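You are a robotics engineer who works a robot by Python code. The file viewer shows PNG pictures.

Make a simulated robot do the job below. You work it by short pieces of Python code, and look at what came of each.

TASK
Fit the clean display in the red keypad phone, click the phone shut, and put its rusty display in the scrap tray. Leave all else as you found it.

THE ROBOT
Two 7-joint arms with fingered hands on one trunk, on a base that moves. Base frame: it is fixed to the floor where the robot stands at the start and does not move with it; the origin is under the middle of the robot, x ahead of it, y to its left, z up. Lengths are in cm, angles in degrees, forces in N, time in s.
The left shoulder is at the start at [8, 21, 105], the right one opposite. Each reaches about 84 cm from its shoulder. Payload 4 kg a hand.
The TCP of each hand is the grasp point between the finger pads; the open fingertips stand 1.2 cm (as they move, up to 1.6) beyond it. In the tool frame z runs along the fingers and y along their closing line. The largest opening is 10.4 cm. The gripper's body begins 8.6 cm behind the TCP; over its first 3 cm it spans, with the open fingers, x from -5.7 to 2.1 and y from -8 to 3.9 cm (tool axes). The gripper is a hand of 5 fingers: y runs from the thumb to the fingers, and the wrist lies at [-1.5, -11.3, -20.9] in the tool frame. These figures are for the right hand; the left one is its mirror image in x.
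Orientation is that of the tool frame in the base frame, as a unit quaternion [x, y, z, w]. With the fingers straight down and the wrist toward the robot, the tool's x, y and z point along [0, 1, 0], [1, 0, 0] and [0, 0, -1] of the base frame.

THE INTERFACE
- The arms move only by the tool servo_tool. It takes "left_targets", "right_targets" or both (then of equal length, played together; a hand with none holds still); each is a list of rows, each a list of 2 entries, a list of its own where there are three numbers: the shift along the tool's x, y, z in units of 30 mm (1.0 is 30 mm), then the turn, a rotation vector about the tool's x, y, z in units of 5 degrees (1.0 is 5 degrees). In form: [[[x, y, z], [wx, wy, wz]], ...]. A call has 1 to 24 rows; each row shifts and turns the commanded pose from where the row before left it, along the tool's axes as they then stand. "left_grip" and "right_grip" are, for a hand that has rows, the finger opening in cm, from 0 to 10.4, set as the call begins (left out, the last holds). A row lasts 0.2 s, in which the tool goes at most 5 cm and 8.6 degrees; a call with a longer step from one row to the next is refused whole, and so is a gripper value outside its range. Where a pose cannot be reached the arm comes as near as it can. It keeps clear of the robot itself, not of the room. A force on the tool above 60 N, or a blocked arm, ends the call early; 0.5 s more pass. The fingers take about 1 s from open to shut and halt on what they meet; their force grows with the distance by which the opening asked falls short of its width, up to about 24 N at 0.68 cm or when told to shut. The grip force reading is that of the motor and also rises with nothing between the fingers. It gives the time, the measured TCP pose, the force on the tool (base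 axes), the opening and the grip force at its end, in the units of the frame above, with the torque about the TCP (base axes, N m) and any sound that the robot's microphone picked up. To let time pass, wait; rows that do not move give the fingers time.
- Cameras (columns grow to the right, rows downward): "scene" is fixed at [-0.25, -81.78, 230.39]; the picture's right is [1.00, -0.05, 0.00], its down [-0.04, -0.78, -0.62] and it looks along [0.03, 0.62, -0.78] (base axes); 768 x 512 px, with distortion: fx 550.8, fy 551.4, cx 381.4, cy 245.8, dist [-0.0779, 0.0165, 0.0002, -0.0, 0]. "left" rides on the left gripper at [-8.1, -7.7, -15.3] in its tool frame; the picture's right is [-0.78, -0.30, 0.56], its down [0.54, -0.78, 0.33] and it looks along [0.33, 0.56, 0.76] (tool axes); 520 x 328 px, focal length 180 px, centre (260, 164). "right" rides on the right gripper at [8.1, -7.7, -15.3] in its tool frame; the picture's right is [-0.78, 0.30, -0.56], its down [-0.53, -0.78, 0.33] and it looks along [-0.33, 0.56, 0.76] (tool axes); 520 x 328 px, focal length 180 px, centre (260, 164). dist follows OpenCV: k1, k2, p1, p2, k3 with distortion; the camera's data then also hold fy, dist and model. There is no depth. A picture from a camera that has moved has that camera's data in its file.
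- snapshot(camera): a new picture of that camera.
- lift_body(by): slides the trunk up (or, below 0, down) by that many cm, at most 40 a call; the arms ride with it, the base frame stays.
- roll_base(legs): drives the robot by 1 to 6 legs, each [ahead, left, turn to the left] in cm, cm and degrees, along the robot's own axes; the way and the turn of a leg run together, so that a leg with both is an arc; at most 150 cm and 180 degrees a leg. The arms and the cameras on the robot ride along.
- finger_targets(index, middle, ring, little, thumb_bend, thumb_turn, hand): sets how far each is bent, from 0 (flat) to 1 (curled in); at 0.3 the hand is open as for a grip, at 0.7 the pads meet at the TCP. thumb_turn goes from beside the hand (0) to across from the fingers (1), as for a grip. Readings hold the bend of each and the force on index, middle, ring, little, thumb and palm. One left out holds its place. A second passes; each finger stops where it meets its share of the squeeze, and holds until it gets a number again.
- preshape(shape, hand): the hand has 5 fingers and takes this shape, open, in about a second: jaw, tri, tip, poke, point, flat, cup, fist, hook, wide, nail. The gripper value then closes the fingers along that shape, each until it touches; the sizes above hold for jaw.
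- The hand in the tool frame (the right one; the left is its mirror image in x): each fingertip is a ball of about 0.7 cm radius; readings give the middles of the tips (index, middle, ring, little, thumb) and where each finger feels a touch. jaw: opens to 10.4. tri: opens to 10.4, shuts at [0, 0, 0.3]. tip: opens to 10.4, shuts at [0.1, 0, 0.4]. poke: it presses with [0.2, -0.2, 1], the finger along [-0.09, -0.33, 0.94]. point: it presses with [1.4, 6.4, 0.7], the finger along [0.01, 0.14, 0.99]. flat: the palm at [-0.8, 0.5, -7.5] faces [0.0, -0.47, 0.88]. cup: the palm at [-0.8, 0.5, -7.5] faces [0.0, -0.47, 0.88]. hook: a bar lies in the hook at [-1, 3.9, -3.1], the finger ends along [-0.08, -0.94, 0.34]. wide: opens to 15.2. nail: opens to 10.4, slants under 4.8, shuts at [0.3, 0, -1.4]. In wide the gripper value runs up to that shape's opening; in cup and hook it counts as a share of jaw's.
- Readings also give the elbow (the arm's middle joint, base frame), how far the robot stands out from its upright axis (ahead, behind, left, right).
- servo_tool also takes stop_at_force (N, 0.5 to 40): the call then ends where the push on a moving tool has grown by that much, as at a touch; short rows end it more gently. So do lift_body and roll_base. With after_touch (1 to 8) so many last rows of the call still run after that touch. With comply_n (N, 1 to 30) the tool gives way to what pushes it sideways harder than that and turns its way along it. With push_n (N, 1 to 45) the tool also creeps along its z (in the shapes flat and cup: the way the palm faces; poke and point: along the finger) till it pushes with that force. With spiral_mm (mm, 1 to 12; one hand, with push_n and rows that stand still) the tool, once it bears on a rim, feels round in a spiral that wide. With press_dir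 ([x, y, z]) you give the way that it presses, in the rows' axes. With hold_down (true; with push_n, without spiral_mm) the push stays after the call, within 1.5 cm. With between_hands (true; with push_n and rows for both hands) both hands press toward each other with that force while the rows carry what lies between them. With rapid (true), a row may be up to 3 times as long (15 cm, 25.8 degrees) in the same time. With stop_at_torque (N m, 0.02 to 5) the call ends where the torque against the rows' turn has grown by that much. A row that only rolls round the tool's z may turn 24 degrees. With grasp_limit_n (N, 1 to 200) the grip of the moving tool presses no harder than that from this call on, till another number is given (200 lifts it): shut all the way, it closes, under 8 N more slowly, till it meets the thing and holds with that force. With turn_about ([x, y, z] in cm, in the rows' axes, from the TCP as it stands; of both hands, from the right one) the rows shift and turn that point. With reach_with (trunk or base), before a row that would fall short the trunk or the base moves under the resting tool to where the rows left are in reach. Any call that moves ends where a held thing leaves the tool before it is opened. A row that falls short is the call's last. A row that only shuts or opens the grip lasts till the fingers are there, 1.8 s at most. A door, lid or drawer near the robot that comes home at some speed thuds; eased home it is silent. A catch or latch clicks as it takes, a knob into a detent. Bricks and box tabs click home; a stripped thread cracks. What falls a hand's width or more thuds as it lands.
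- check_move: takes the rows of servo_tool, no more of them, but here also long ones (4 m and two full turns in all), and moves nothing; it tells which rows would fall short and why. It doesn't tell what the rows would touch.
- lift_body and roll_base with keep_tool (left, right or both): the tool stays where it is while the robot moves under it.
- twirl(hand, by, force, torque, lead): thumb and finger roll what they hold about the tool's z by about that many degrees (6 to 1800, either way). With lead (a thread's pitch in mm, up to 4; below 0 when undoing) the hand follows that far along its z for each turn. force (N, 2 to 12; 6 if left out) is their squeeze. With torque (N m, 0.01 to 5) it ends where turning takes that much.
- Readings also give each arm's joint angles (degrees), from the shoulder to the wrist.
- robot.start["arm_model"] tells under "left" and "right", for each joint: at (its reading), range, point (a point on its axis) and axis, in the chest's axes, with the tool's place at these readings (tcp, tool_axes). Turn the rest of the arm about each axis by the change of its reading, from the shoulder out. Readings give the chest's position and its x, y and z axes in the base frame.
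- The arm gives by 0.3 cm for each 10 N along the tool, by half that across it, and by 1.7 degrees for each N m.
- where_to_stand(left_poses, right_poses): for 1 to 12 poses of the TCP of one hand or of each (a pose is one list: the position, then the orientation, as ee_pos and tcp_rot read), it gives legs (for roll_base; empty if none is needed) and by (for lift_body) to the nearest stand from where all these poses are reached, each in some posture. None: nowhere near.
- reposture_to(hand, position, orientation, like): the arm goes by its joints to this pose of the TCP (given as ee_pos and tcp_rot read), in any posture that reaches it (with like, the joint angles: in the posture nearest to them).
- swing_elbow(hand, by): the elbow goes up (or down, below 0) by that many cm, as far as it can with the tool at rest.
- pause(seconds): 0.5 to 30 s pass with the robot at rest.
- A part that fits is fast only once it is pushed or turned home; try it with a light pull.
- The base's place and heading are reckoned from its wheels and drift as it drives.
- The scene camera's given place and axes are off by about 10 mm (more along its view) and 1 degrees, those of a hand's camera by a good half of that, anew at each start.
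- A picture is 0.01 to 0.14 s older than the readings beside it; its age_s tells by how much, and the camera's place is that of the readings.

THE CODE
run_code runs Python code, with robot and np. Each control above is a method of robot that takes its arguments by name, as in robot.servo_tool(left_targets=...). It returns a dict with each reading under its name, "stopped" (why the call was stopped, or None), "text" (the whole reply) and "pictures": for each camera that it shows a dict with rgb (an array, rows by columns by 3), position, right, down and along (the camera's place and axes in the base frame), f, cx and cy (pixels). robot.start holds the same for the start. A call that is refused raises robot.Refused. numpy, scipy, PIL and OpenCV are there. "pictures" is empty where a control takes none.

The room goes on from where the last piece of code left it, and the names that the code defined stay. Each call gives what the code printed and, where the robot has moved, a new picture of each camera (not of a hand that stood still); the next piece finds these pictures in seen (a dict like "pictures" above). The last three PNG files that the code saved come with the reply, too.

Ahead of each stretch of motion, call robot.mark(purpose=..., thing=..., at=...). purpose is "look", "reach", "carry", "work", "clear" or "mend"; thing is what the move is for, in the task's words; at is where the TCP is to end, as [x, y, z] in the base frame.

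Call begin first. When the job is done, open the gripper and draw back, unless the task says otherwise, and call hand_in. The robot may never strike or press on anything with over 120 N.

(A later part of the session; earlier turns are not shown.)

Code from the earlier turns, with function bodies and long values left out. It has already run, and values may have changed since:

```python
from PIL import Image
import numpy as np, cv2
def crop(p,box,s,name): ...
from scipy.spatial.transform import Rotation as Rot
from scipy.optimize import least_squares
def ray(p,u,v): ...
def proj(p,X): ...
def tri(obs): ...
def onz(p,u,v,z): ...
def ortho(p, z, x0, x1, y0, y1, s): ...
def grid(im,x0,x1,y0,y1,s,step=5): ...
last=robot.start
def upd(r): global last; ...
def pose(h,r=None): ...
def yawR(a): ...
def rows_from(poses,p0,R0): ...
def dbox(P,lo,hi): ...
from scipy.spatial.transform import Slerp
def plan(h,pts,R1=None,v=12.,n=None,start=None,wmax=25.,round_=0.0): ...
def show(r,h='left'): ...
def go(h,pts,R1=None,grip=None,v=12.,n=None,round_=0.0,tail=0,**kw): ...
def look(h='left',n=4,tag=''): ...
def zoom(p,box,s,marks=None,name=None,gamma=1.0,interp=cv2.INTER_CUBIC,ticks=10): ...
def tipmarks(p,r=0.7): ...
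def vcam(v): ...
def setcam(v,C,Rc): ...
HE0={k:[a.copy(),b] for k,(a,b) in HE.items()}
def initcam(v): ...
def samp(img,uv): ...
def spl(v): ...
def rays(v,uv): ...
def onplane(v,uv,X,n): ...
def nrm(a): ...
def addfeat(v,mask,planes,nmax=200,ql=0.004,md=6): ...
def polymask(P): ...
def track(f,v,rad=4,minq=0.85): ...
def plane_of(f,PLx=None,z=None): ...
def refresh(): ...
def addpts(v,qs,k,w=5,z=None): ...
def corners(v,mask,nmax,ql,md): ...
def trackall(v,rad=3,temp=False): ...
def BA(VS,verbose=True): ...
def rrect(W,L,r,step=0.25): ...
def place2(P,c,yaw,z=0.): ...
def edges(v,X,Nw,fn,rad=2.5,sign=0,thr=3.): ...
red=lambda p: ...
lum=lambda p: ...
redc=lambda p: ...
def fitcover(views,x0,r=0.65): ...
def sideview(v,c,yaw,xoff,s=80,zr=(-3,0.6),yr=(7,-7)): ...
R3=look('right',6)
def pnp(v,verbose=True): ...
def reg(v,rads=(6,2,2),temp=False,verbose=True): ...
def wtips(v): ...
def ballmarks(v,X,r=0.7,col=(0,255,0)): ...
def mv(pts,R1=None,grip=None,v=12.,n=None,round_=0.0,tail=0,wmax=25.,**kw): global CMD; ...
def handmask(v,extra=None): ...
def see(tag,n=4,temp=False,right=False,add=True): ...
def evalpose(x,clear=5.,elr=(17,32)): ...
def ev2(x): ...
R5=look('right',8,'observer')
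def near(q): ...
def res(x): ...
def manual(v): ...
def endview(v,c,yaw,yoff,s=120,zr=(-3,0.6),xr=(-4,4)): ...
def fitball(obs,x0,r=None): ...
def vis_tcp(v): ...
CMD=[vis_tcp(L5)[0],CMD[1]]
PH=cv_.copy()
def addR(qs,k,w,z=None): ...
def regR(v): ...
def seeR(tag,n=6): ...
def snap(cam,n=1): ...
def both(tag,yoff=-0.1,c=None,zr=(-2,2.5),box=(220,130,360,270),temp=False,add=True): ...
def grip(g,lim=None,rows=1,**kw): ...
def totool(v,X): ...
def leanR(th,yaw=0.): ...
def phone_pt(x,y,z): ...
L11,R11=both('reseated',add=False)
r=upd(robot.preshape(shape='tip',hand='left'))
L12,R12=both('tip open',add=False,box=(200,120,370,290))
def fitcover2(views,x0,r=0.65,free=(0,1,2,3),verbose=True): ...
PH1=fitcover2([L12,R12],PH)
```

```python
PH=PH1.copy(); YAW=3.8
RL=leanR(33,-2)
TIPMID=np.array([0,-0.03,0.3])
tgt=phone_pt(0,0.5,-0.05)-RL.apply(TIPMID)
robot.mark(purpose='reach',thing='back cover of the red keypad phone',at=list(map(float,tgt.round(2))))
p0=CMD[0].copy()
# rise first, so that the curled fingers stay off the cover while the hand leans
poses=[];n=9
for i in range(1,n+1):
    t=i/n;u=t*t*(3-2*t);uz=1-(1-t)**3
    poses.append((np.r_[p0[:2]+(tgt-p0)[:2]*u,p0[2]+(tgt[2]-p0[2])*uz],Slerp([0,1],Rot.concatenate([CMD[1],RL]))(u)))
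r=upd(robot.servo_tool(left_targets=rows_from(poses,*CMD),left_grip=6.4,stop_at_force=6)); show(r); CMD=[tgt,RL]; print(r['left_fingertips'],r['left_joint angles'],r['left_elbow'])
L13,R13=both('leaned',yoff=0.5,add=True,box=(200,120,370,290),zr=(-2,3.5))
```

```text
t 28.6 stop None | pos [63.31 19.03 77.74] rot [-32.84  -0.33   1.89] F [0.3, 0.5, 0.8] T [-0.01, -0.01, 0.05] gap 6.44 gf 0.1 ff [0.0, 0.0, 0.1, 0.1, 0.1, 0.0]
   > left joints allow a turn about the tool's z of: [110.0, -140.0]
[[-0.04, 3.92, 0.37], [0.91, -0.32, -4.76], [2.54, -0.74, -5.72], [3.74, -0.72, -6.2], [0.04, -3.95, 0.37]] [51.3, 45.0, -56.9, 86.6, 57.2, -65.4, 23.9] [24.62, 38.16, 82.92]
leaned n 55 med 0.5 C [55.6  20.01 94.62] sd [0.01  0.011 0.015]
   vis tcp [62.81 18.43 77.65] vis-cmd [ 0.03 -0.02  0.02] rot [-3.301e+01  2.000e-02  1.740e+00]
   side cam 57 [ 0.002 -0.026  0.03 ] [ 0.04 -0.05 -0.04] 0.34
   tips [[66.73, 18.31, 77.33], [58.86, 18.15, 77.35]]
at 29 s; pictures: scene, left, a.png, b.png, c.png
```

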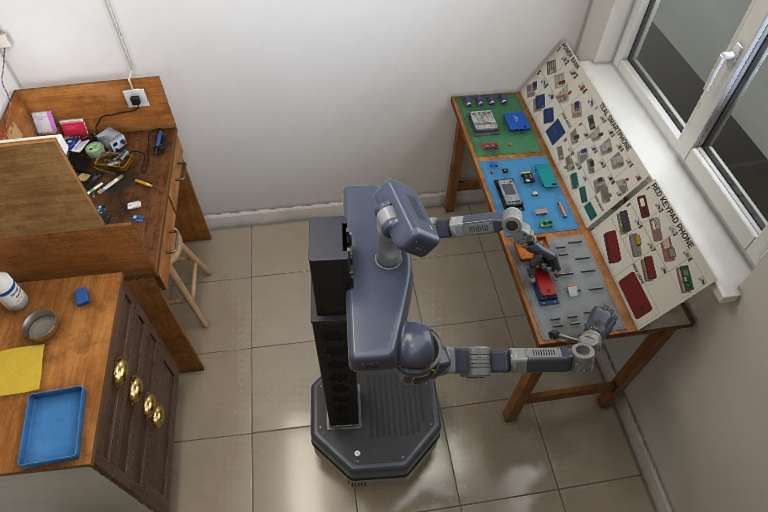

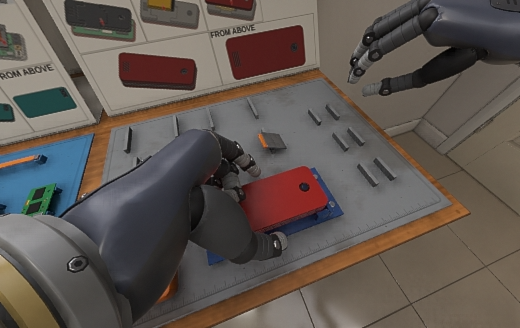

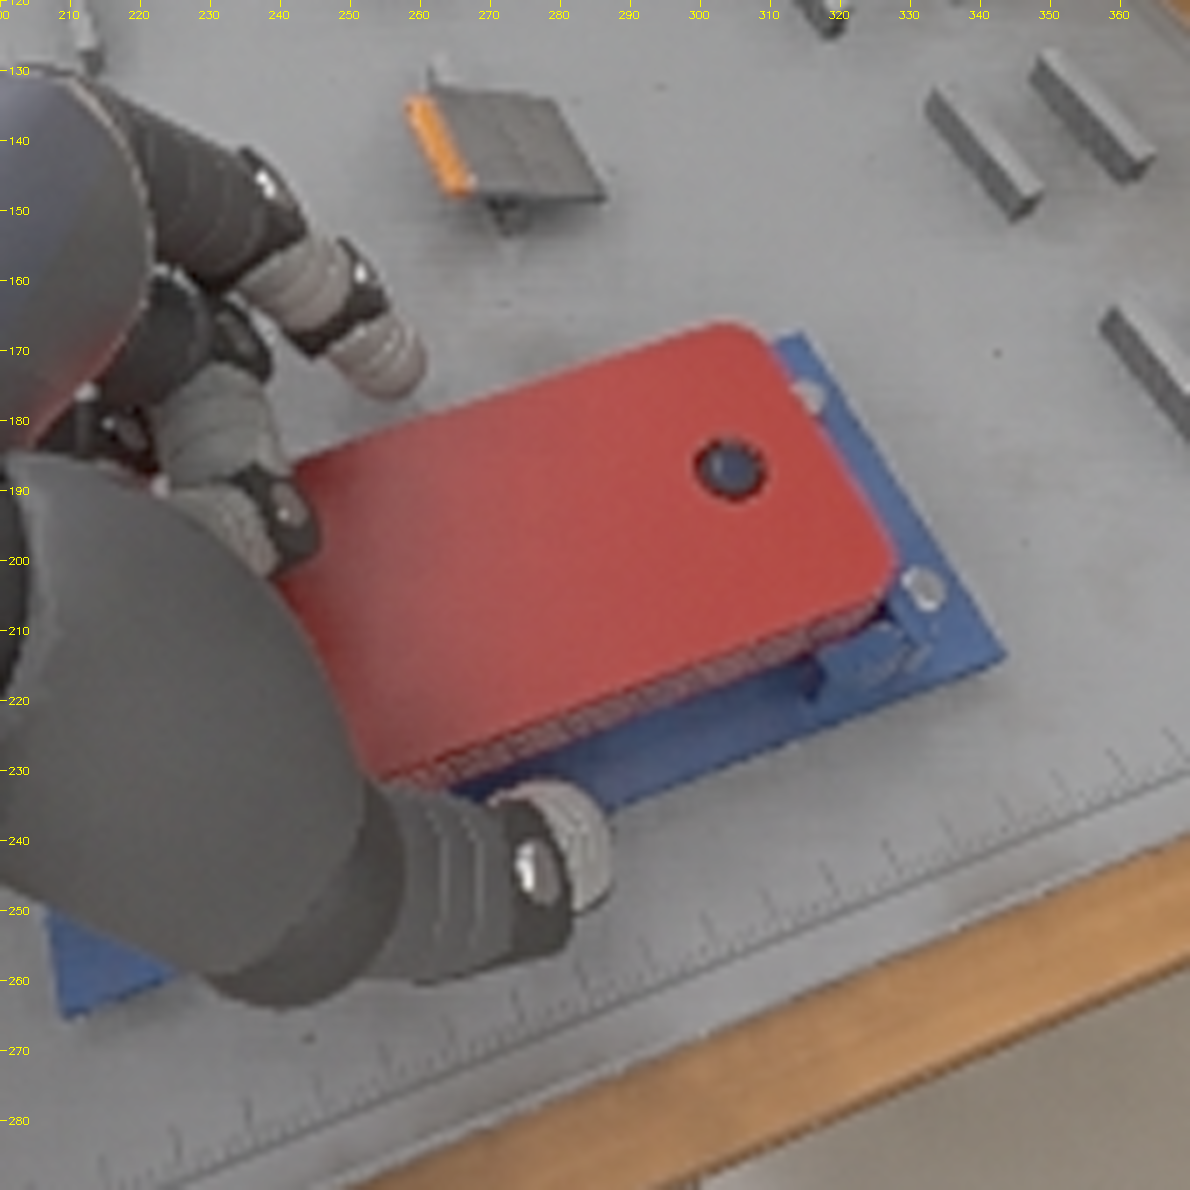

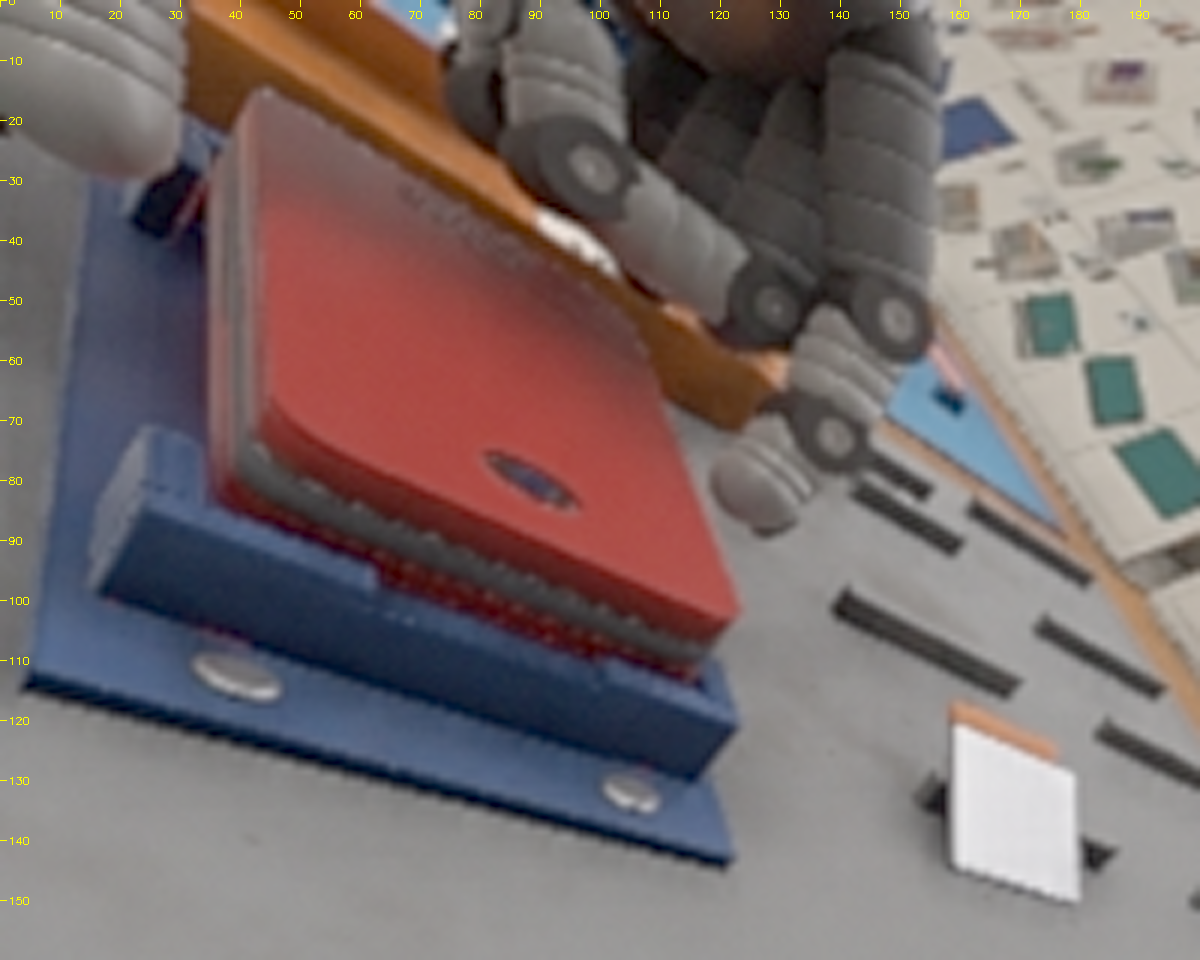

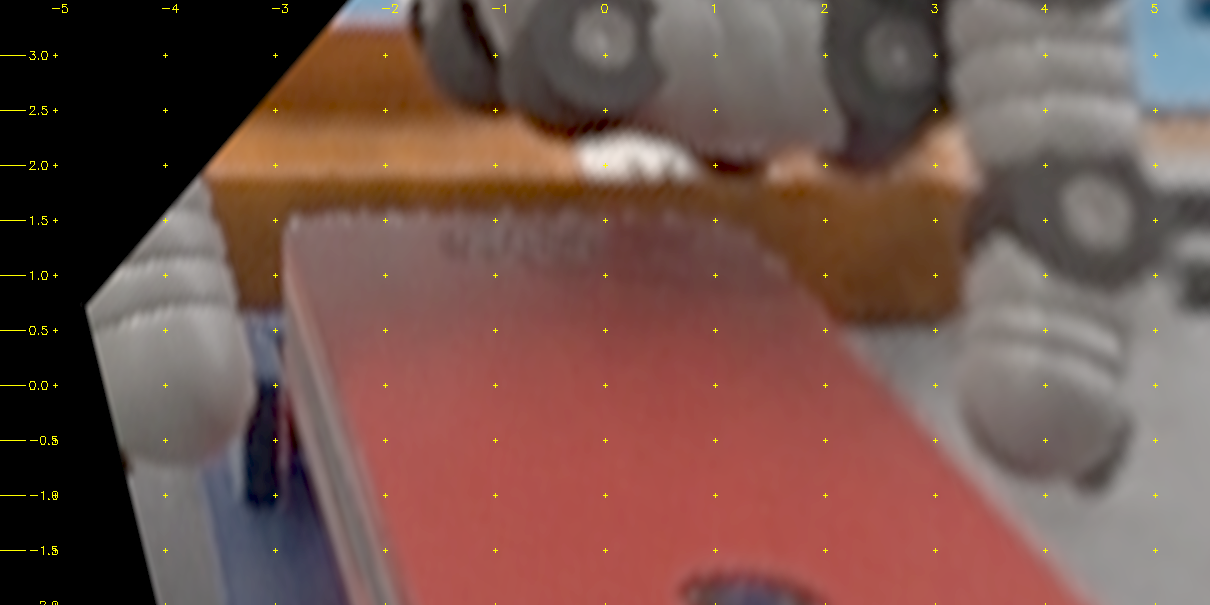

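```python
tgt=phone_pt(0,0.7,-0.46)-RL.apply(TIPMID)
robot.mark(purpose='reach',thing='back cover of the red keypad phone',at=list(map(float,tgt.round(2))))
mv([tgt],n=3,grip=5.6)
r=grip(0,18); print(r['left_mean force'],r['left_touch'])
L14,R14=both('leaned pinch',yoff=0.7,add=True,box=(200,120,370,290),zr=(-2,3.5))
fitcover2([L14,R14],PH)
```

```text
t 29.7 stop None | pos [63.23 19.22 77.24] rot [-32.84  -0.33   1.89] F [-0.4, 0.2, 1.1] T [0.0, 0.0, -0.03] gap 5.55 gf 0.0 ff [0.0, 0.0, 0.0, 0.0, 0.0, 0.0]
   > left joints allow a turn about the tool's z of: [110.0, -140.0]
   cmd [62.77 18.65 77.22] read-cmd [0.46 0.57 0.02] tips [-0.07, 3.47, 0.43] [0.0, -3.56, 0.28]
t 31.0 stop None | pos [63.26 19.25 77.27] rot [-32.87  -0.49   1.97] F [1.2, 0.1, 0.6] T [0.0, 0.01, 0.08] gap 4.25 gf 18.7 ff [17.4, 0.0, 0.0, 0.0, 16.8, 0.0]
   > left joints allow a turn about the tool's z of: [110.0, -140.0]
   tips [-0.05, 2.94, 0.41] [-0.11, -2.86, 0.38]
[0.36, 0.09, 0.15] [[-0.14, 2.59, 0.44], None, None, None, [-0.06, -2.37, 0.32]]
leaned pinch n 54 med 0.5 C [55.55 20.19 94.26] sd [0.01  0.011 0.015]
   vis tcp [62.79 18.66 77.29] vis-cmd [0.02 0.   0.07] rot [-32.92  -0.09   1.81]
   side cam 57 [-0.001 -0.027  0.03 ] [ 0.05 -0.05 -0.04] 0.36
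   tips [[65.73, 18.48, 76.96], [59.94, 18.27, 77.06]]
   cover [62.8  17.76 77.44  2.75  4.98 11.2 ] med 0.1 74
at 31 s; pictures: scene, left, a.png, b.png, c.png
```

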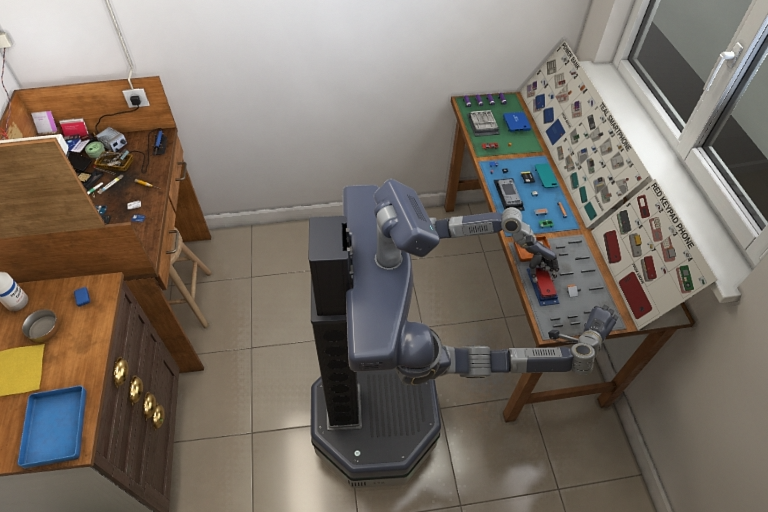

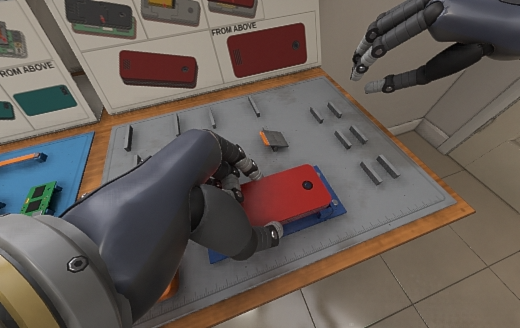

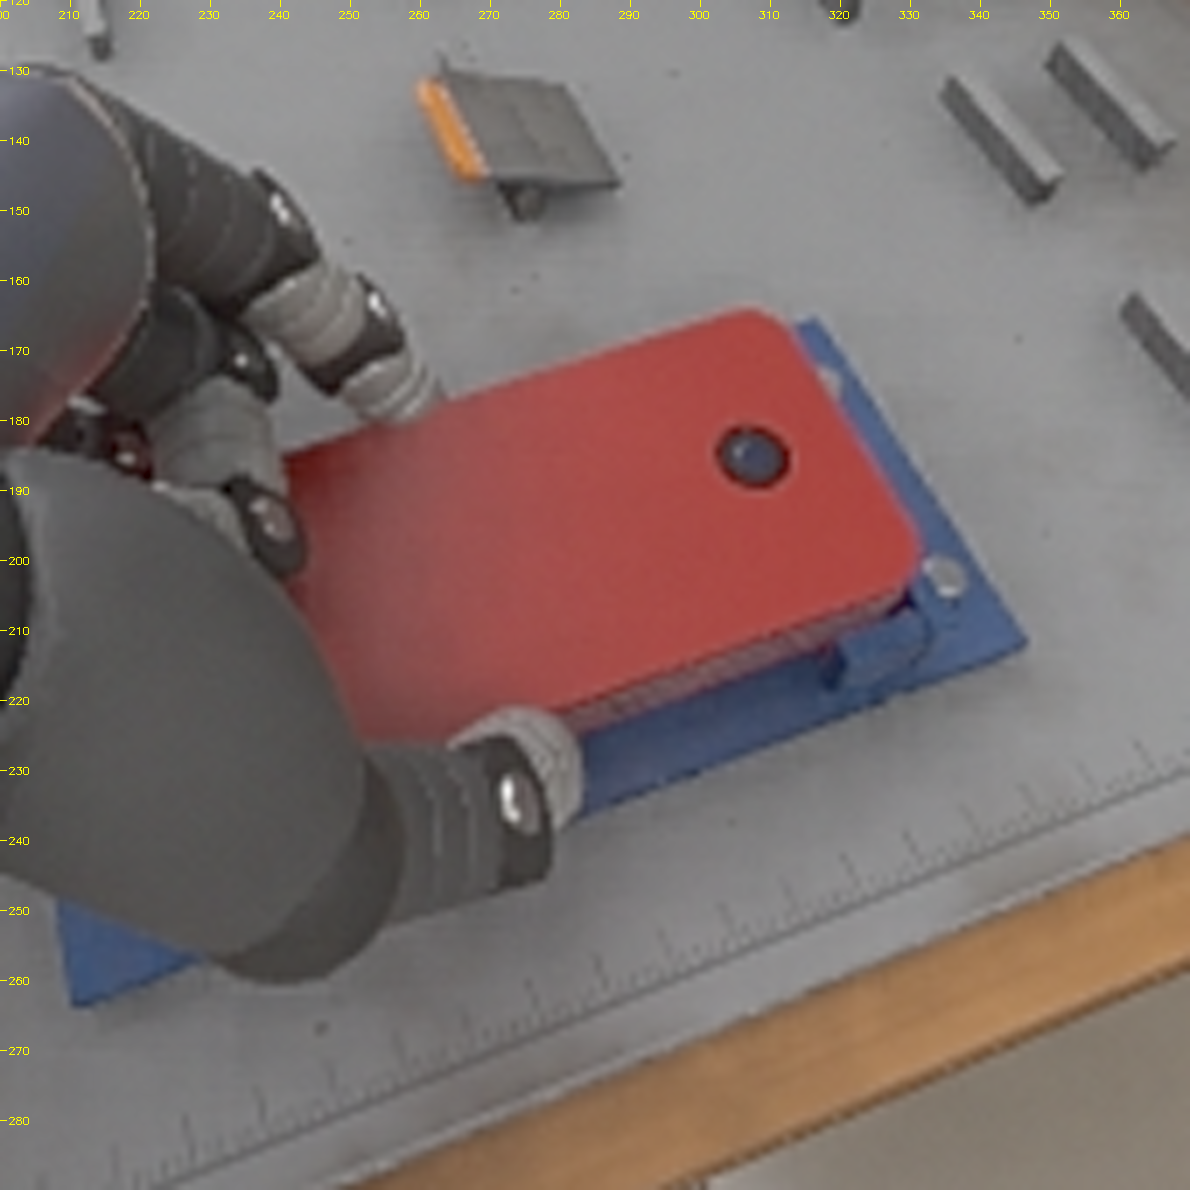

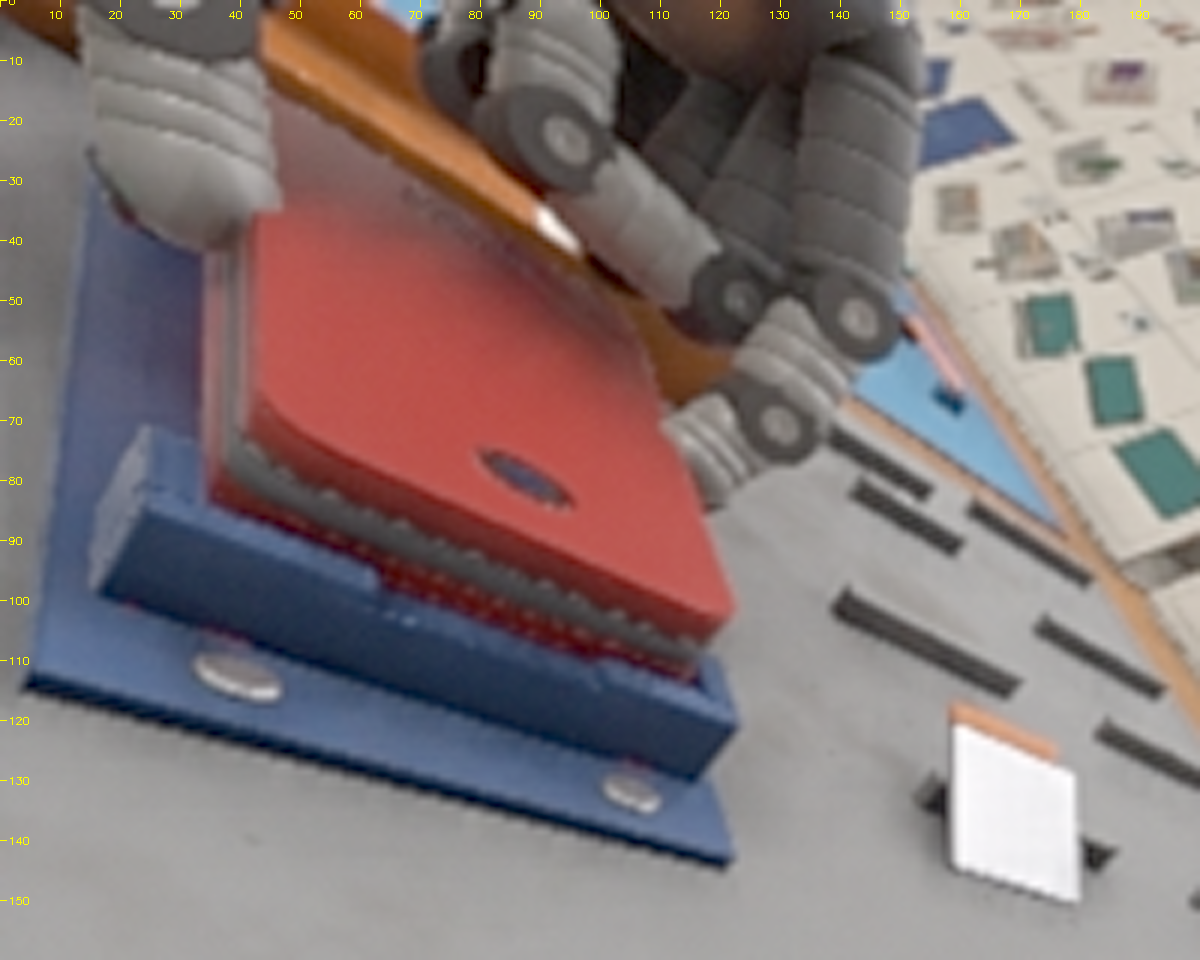

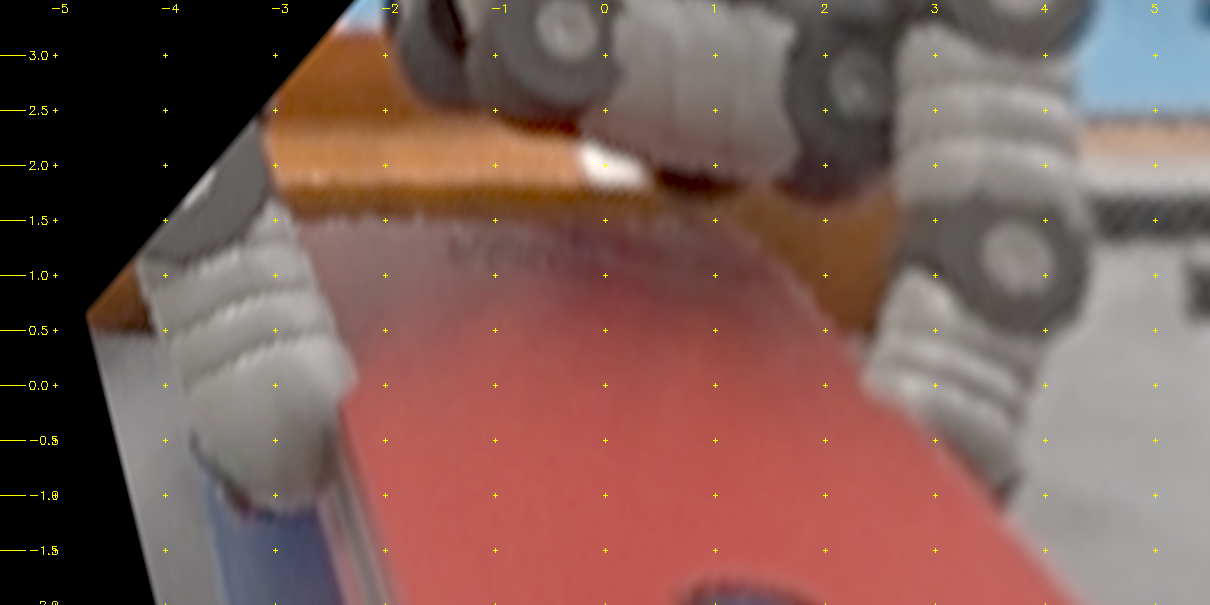

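```python
YAW=3.0
rdoff=np.array([0.47,0.52,0.0])
RR=leanR(-28,2.5)
pR_final=phone_pt(0,-2.8,-1.35)-RR.apply([0,0,0.38])
pR_pre=pR_final+RR.apply([0,0,-2.6])
pObs_read,RObs_read=pose('right')
start=(pObs_read-rdoff,RObs_read)
rowsR=plan('right',[(68,7,83),pR_pre+RR.apply([0,0,-2.5]),pR_pre],RR,v=8,round_=4,wmax=22,start=start)
LS2=np.array([[0,3,0.3,.8],[0,-3,0.3,.9],[0,3.8,-1.5,.9],[0,-3.8,-1.8,1.0],[0,4,-4,1],[0,-4.5,-5,1.8],[0,0.5,-9,2.4],[0,-4.5,-8.5,2.5],[1.5,-4,-13,4.0],[1.5,-7,-16,4.4],[1.5,-11.3,-20.9,5.0],[-8.1,-8.0,-15.8,2.2],[-5,-9,-17.5,1.5]])
RS2=LS2*[-1,1,1,1]
p,R=start;LN=np.c_[CMD[0]+CMD[1].apply(LS2[:,:3]),LS2[:,3]]
def clr(p,R):
    H=p+R.apply(RS2[:,:3]);D=np.linalg.norm(H[:,None]-LN[None,:,:3],axis=2)-RS2[:,3:]-LN[None,:,3]; return D.min().round(1),np.unravel_index(D.argmin(),D.shape)
for row in rowsR:
    p=p+R.apply(np.array(row[0])*3);R=R*Rot.from_rotvec(np.radians(np.array(row[1])*5))
    print(p.round(1),clr(p,R)[0],end='; ')
print('\nfinal',clr(pR_final,RR))
print(robot.check_move(right_targets=rowsR)['text'][:200])
robot.mark(purpose='reach',thing='shell of the red keypad phone',at=list(map(float,pR_pre.round(2))))
r=upd(robot.preshape(shape='tip',hand='right')); show(r,'right')
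r=upd(robot.servo_tool(right_targets=rowsR,right_grip=7.0)); show(r,'right'); show(r); print(r['right_fingertips'],r['right_joint angles'])
CMDR=[pR_pre.copy(),RR]
```

```text
[75.   0.7 80.2] 18.0; [74.5  1.2 80.4] 17.5; [73.7  1.9 80.7] 16.7; [72.7  2.8 81.1] 15.7; [71.5  3.8 81.6] 14.6; [70.2  5.  82.1] 13.3; [68.8  6.3 82.4] 12.0; [67.5  7.7 82.4] 10.5; [66.2  9.1 82.2] 8.9; [65.  10.4 81.7] 7.4; [64.  11.6 81.1] 6.1; [63.3 12.5 80.4] 4.8; [63.1 13.2 79.6] 3.9; [63.1 13.5 78.9] 3.4; [63.1 13.6 78.7] 3.2; 
final (np.float64(1.8), (np.int64(0), np.int64(0)))
every row is in reach
right fingertips at the last pose, as now bent (base frame): [[64.8, 14.9, 78.6], [65.0, 13.4, 77.8], [65.2, 11.9, 77.4], [65.6, 10.0, 77.8], [61.9, 14.1, 78.4]]
t 31.9 stop None | pos [75.59  1.07 80.17] rot [ 11.33 -39.47  52.6 ] F [0.1, 0.6, -1.1] T [0.01, -0.02, -0.03] gap 9.27 gf 0.0 ff [0.0, 0.1, 0.0, 0.0, 0.0, 0.0]
t 35.5 stop None | pos [63.43 14.21 78.71] rot [27.92  1.23  5.16] F [0.1, 0.2, 0.3] T [-0.01, 0.01, -0.01] gap 7.02 gf 0.1 ff [0.0, 0.0, 0.1, 0.0, 0.0, 0.0]
   > right joints allow a turn about the tool's z of: [80.0, -100.0]
t 35.5 stop None | pos [63.23 19.24 77.27] rot [-32.84  -0.49   1.89] F [0.0, 0.2, 0.4] T [0.02, -0.03, -0.02] gap 4.16 gf 17.4 ff [18.0, 0.0, 0.0, 0.0, 17.7, 0.0]
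   > right joints allow a turn about the tool's z of: [80.0, -100.0]
[[-0.03, 4.22, 0.37], [-0.92, -0.35, -4.71], [-2.53, -0.81, -5.44], [-3.59, -0.82, -6.21], [0.0, -4.33, 0.31]] [-50.3, 49.6, 36.7, 70.4, -11.3, -69.1, 17.4]
at 36 s; pictures: scene, right
```

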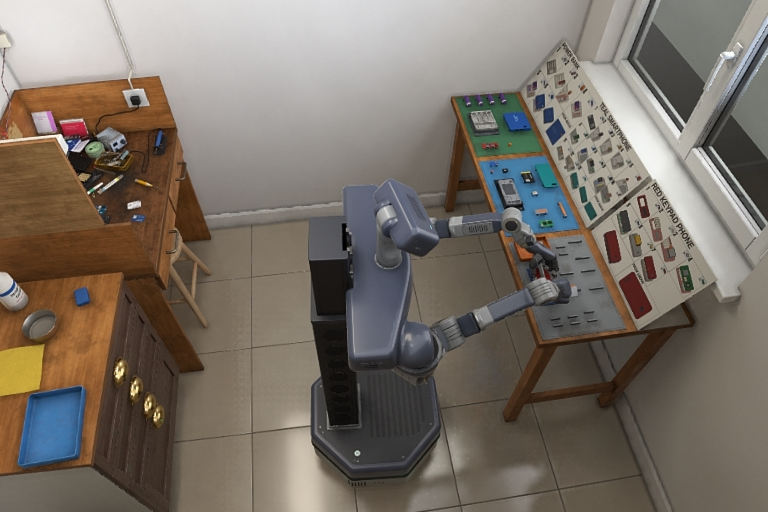

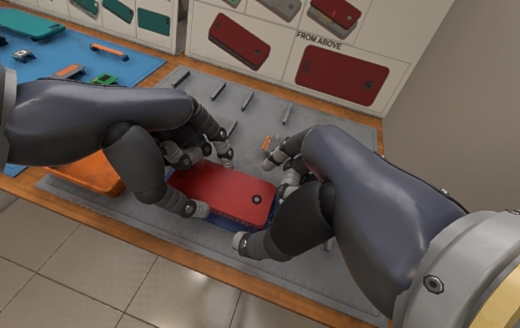

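```python
L15=look('left',1,'right hover'); setcam(L15,L14['C'],L14['Rc']); handmask(L15); L15['occ']|=polymask([(275,0),(520,0),(520,260),(290,260)])>0
reg(L15,(2,2))
# right camera pose from its reading and the mount found at the watching pose
Rr5=R5['R']; HER=(Rr5.inv().apply(R5['C']-(R5['tcp']-rdoff)),Rr5.inv()*R5['Rc']); print(HER[0]-HE0['right'][0])
def lookR2(tag):
    v=look('right',1,tag); setcam(v,v['tcp']-rdoff+v['R'].apply(HER[0]),v['R']*HER[1]); return v
R15=lookR2('hover'); R15['occ']=(polymask([(232,235),(260,145),(320,120),(520,200),(520,328),(350,328),(325,260),(232,262)])|polymask([(0,60),(190,85),(235,140),(235,170),(215,220),(130,205),(0,170)]))>0
C0=R15['C'].copy(); reg(R15,(5,2,2),True); print(R15['C']-C0)
wr=(R15['tcp']-rdoff)+R15['R'].apply(R15['tips']); print(wr[[0,4]].round(2))
ol=[('l',proj(R15,place2(rrect(PH[4],PH[5],.65)[0],PH[:3],2.75)),True,(255,255,0))]
zoom(R15,(170,120,320,275),7,ballmarks(R15,wr[[0,4]])+ballmarks(R15,wtips(L14)[[0,4]])+ol,'a.png',0.6)
zoom(L15,(240,120,400,275),7,ballmarks(L15,wr[[0,4]]),'b.png',0.6)
Image.fromarray(L15['rgb']).resize((1040,656)).save('c.png')
```

```text
right hover n 17 med 0.23 C [55.45 20.26 93.92] sd [0.046 0.07  0.181]
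[-0.03546106  0.26188725  0.24427649]
hover n 36 med 0.39 C [55.57 12.82 95.43] sd [0.011 0.012 0.02 ]
[ 0.06238784 -0.26739316 -0.38213631]
[[67.15 14.22 78.37]
 [58.64 13.44 78.43]]
at 36 s; pictures: a.png, b.png, c.png
```

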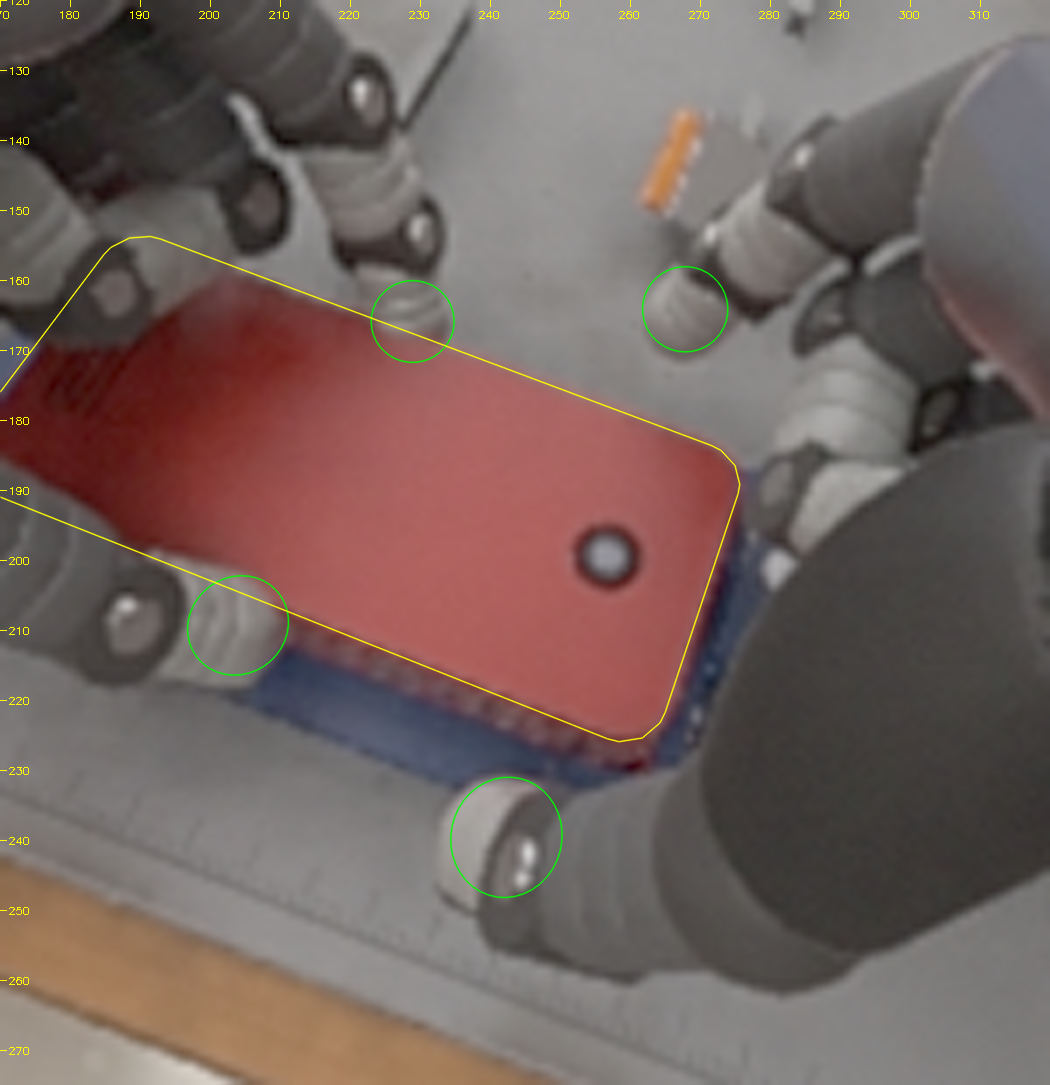

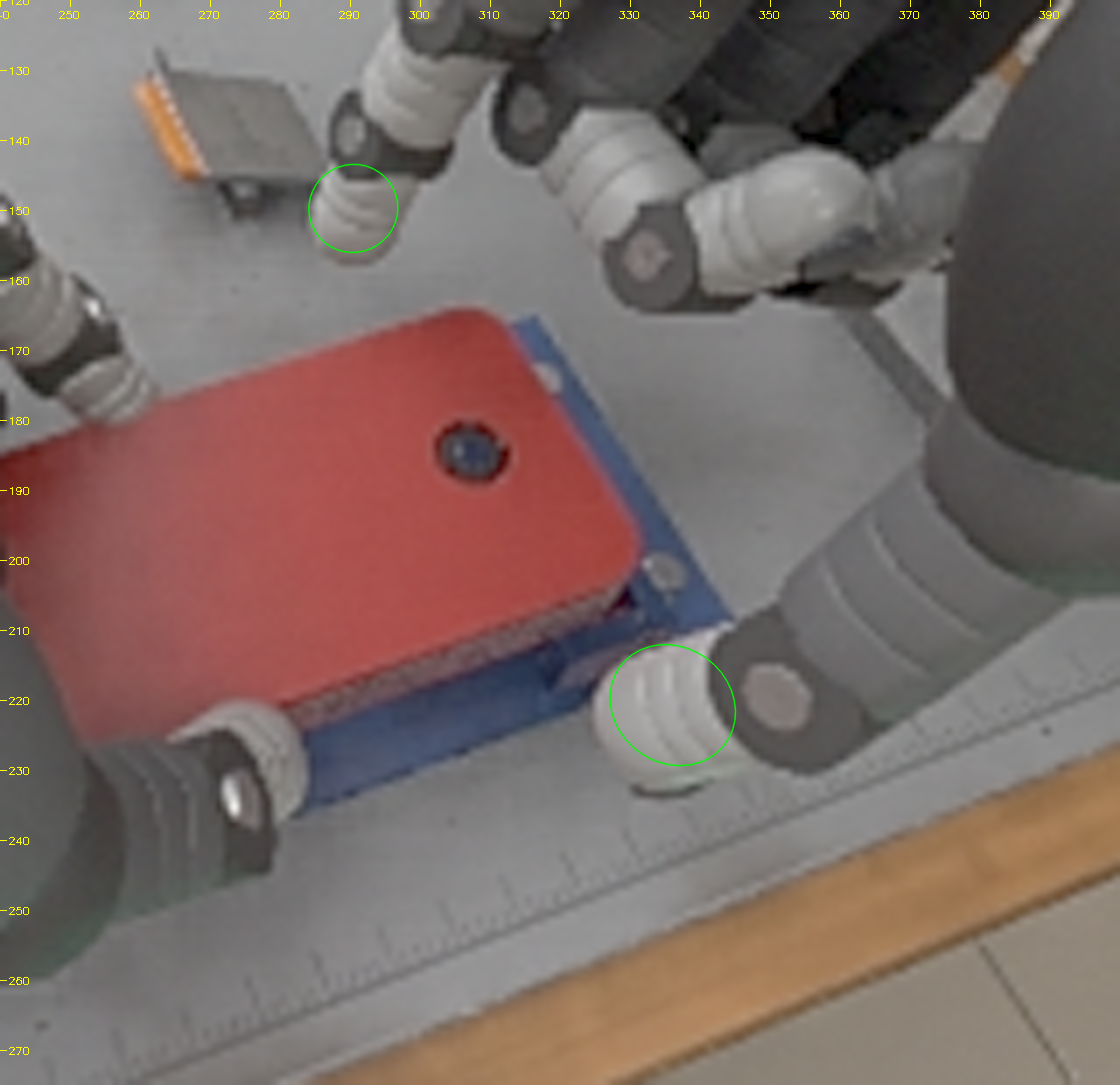

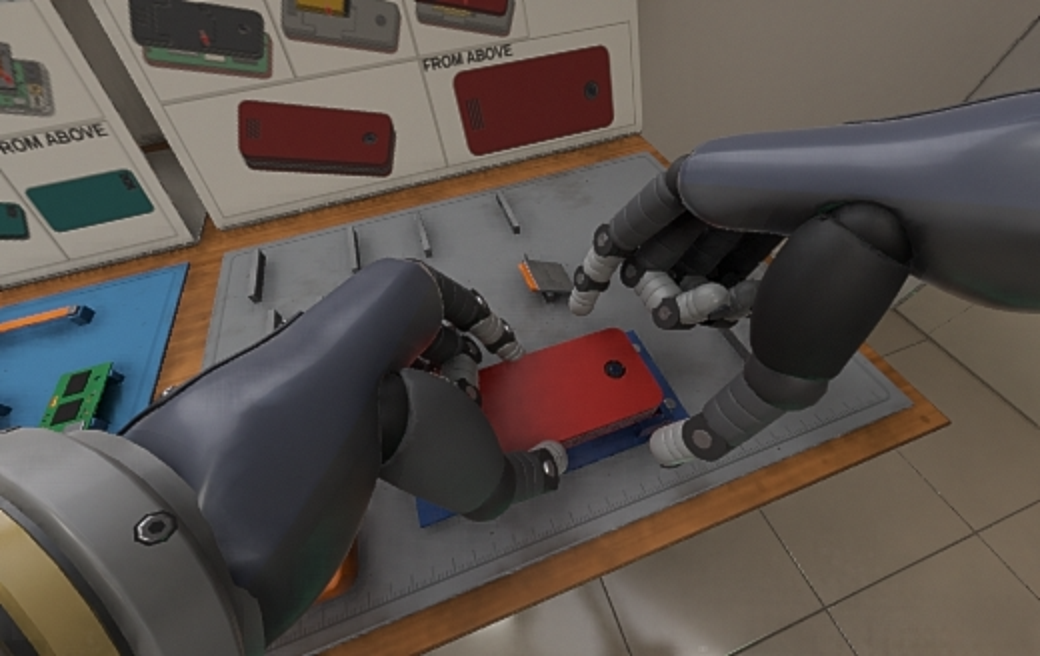

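```python
setcam(L15,L14['C'],L14['Rc'])
Image.fromarray(np.hstack([zoom(R15,(252,150,282,180),18,ballmarks(R15,wr[0]),None,0.8,ticks=5),zoom(L15,(276,136,306,166),18,ballmarks(L15,wr[0]),None,0.8,ticks=5)])).save('a.png')
Image.fromarray(np.hstack([zoom(R15,(225,222,260,257),16,ballmarks(R15,wr[4]),None,0.8,ticks=5),zoom(L15,(318,203,353,238),16,ballmarks(L15,wr[4]),None,0.8,ticks=5)])).save('b.png')
for v in (R5,R15): print(v['C']-(v['tcp']+v['R'].apply(HE0['right'][0])), v['R'].as_matrix().round(2).tolist(), np.degrees((HE0['right'][1].inv()*v['R'].inv()*v['Rc']).as_rotvec()).round(2))
print(R3['C']-R3['nom'][0])
```

```text
[-0.22117501 -0.26079821 -0.02034642] [[-0.78, 0.41, 0.46], [0.61, 0.66, 0.44], [-0.13, 0.62, -0.77]] [-0.94  0.15  0.13]
[-0.15421261 -0.68066763 -0.61432536] [[-0.08, 1.0, -0.04], [0.88, 0.09, 0.47], [0.47, 0.0, -0.88]] [-0.35  0.03  0.48]
[-0.40899887 -0.83472527 -0.32395852]
at 36 s; pictures: a.png, b.png
```

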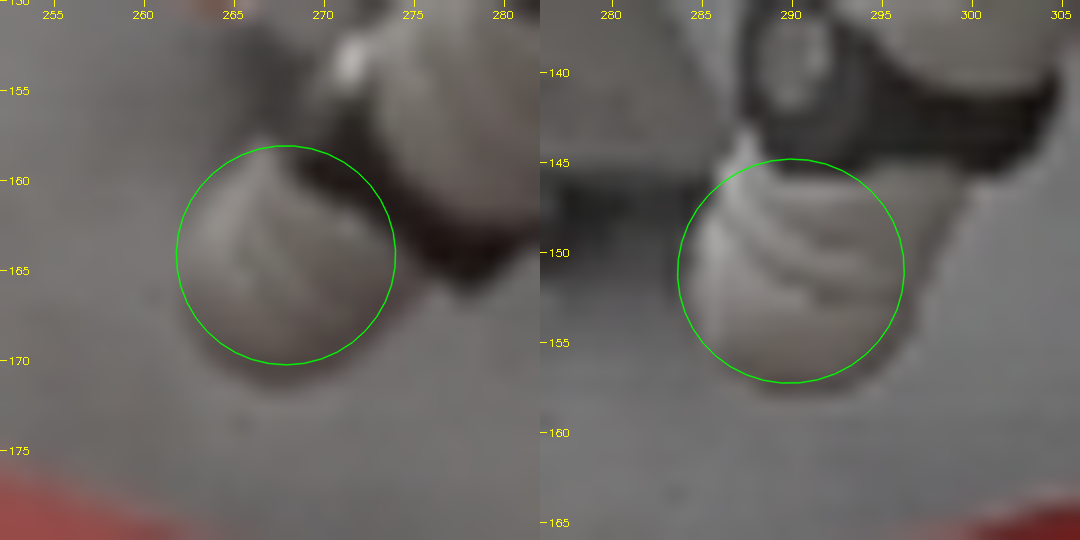

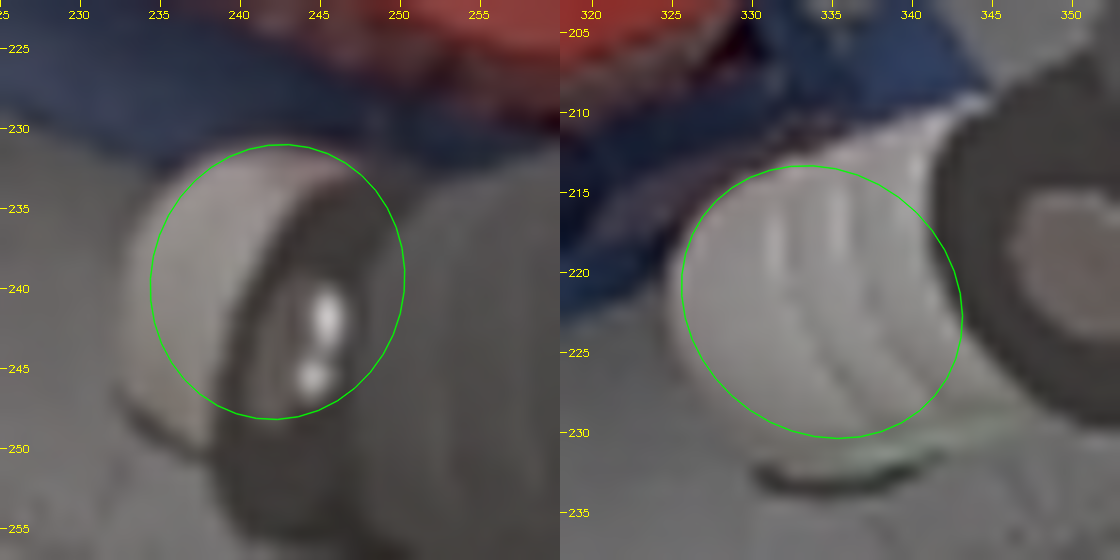

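```python
Xi,e=tri([(R15,267.7,165.6),(L15,290.8,152.0)]); print(Xi-wr[0],e)
b=fitball([(R15,[(233.2,240),(235,235),(239,231.6),(243,230.7)]),(L15,[(324.7,221),(326.5,216),(330,213),(326,227),(329,231)])],wr[4]); print(b[:3]-wr[4])
b=fitball([(R15,[(233.2,240),(235,235),(239,231.6),(243,230.7)]),(L15,[(324.7,221),(326.5,216),(330,213),(326,227),(329,231)])],wr[4],0.78); print(b[:3]-wr[4])
# the left index in the same two views, as a check of the method
print(R15['tcp']-rdoff-CMDR[0])
```

```text
[-0.16918309 -0.05228367 -0.00292559] [0.02, 0.02]
[58.54 13.3  78.3   0.91] 0.014
[-0.0986927  -0.13356715 -0.12761473]
[58.61 13.44 78.29  0.7 ] 0.058
[-0.02874564  0.00566316 -0.14237201]
[-0.11079547  0.08694005 -0.00019486]
at 36 s; pictures: none, as the robot has not moved
```

```python
CMDR[0]=CMDR[0]+[-0.18,0.04,-0.05]
def mvR(pts,R1=None,grip=None,v=12.,n=None,round_=0.0,tail=0,wmax=25.,**kw):
    global CMDR
    R1=CMDR[1] if R1 is None else R1
    rows=plan('right',pts,R1,v,n,start=tuple(CMDR),round_=round_,wmax=wmax)+[[[0,0,0],[0,0,0]]]*tail
    a={'right_targets':rows}
    if grip is not None: a['right_grip']=grip
    r=upd(robot.servo_tool(**a,**kw)); CMDR=[np.array(pts[-1],float),R1]; show(r,'right')
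    print('   cmdR',CMDR[0].round(2),'read-cmd',(np.array(r['right_ee_pos'])-CMDR[0]).round(2),'tips',r['right_fingertips'][0],r['right_fingertips'][4]); return r
robot.mark(purpose='reach',thing='shell of the red keypad phone',at=list(map(float,pR_final.round(2))))
mvR([pR_final],grip=6.2,n=6,tail=2,stop_at_force=4); show(last); print(last['right_mean force'])
def twoview(tag,wrt=None):
    L=look('left',1,tag); setcam(L,L14['C'],L14['Rc']); R=lookR2(tag); R['occ']=R15['occ']
    setcam(R,R15['C']+(R['tcp']-R15['tcp']),R15['Rc']); reg(R,(3,2))
    wr=CMDR[0]+CMDR[1].apply(R['tips'])
    zoom(R,(170,120,320,275),7,ballmarks(R,wr[[0,4]]),'a.png',0.6)
    zoom(L,(230,120,380,275),7,ballmarks(L,wr[[0,4]]),'b.png',0.6)
    return L,R
L16,R16=twoview('at shell'); print(R16['C']-R15['C'])
```

```text
t 37.4 stop None | pos [63.47 15.31 76.38] rot [27.82  1.15  5.24] F [0.7, 0.0, -0.1] T [0.01, -0.02, 0.01] gap 6.26 gf 0.1 ff [0.0, 0.0, 0.0, 0.0, 0.0, 0.0]
   > right joints allow a turn about the tool's z of: [80.0, -90.0]
   cmdR [62.95 14.82 76.41] read-cmd [ 0.52  0.49 -0.03] tips [0.02, 3.79, 0.45] [0.06, -3.87, 0.35]
t 37.4 stop None | pos [63.23 19.24 77.27] rot [-32.84  -0.49   1.89] F [0.1, 1.2, 0.6] T [0.0, -0.03, -0.01] gap 4.15 gf 17.8 ff [17.9, 0.0, 0.0, 0.1, 17.6, 0.0]
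   > right joints allow a turn about the tool's z of: [80.0, -90.0]
[-0.15, 0.13, -0.15]
at shell n 29 med 0.45 C [55.61 14.02 93.13] sd [0.01  0.015 0.021]
[ 0.04020584  1.20203784 -2.29474064]
at 37 s; pictures: scene, right, a.png, b.png
```

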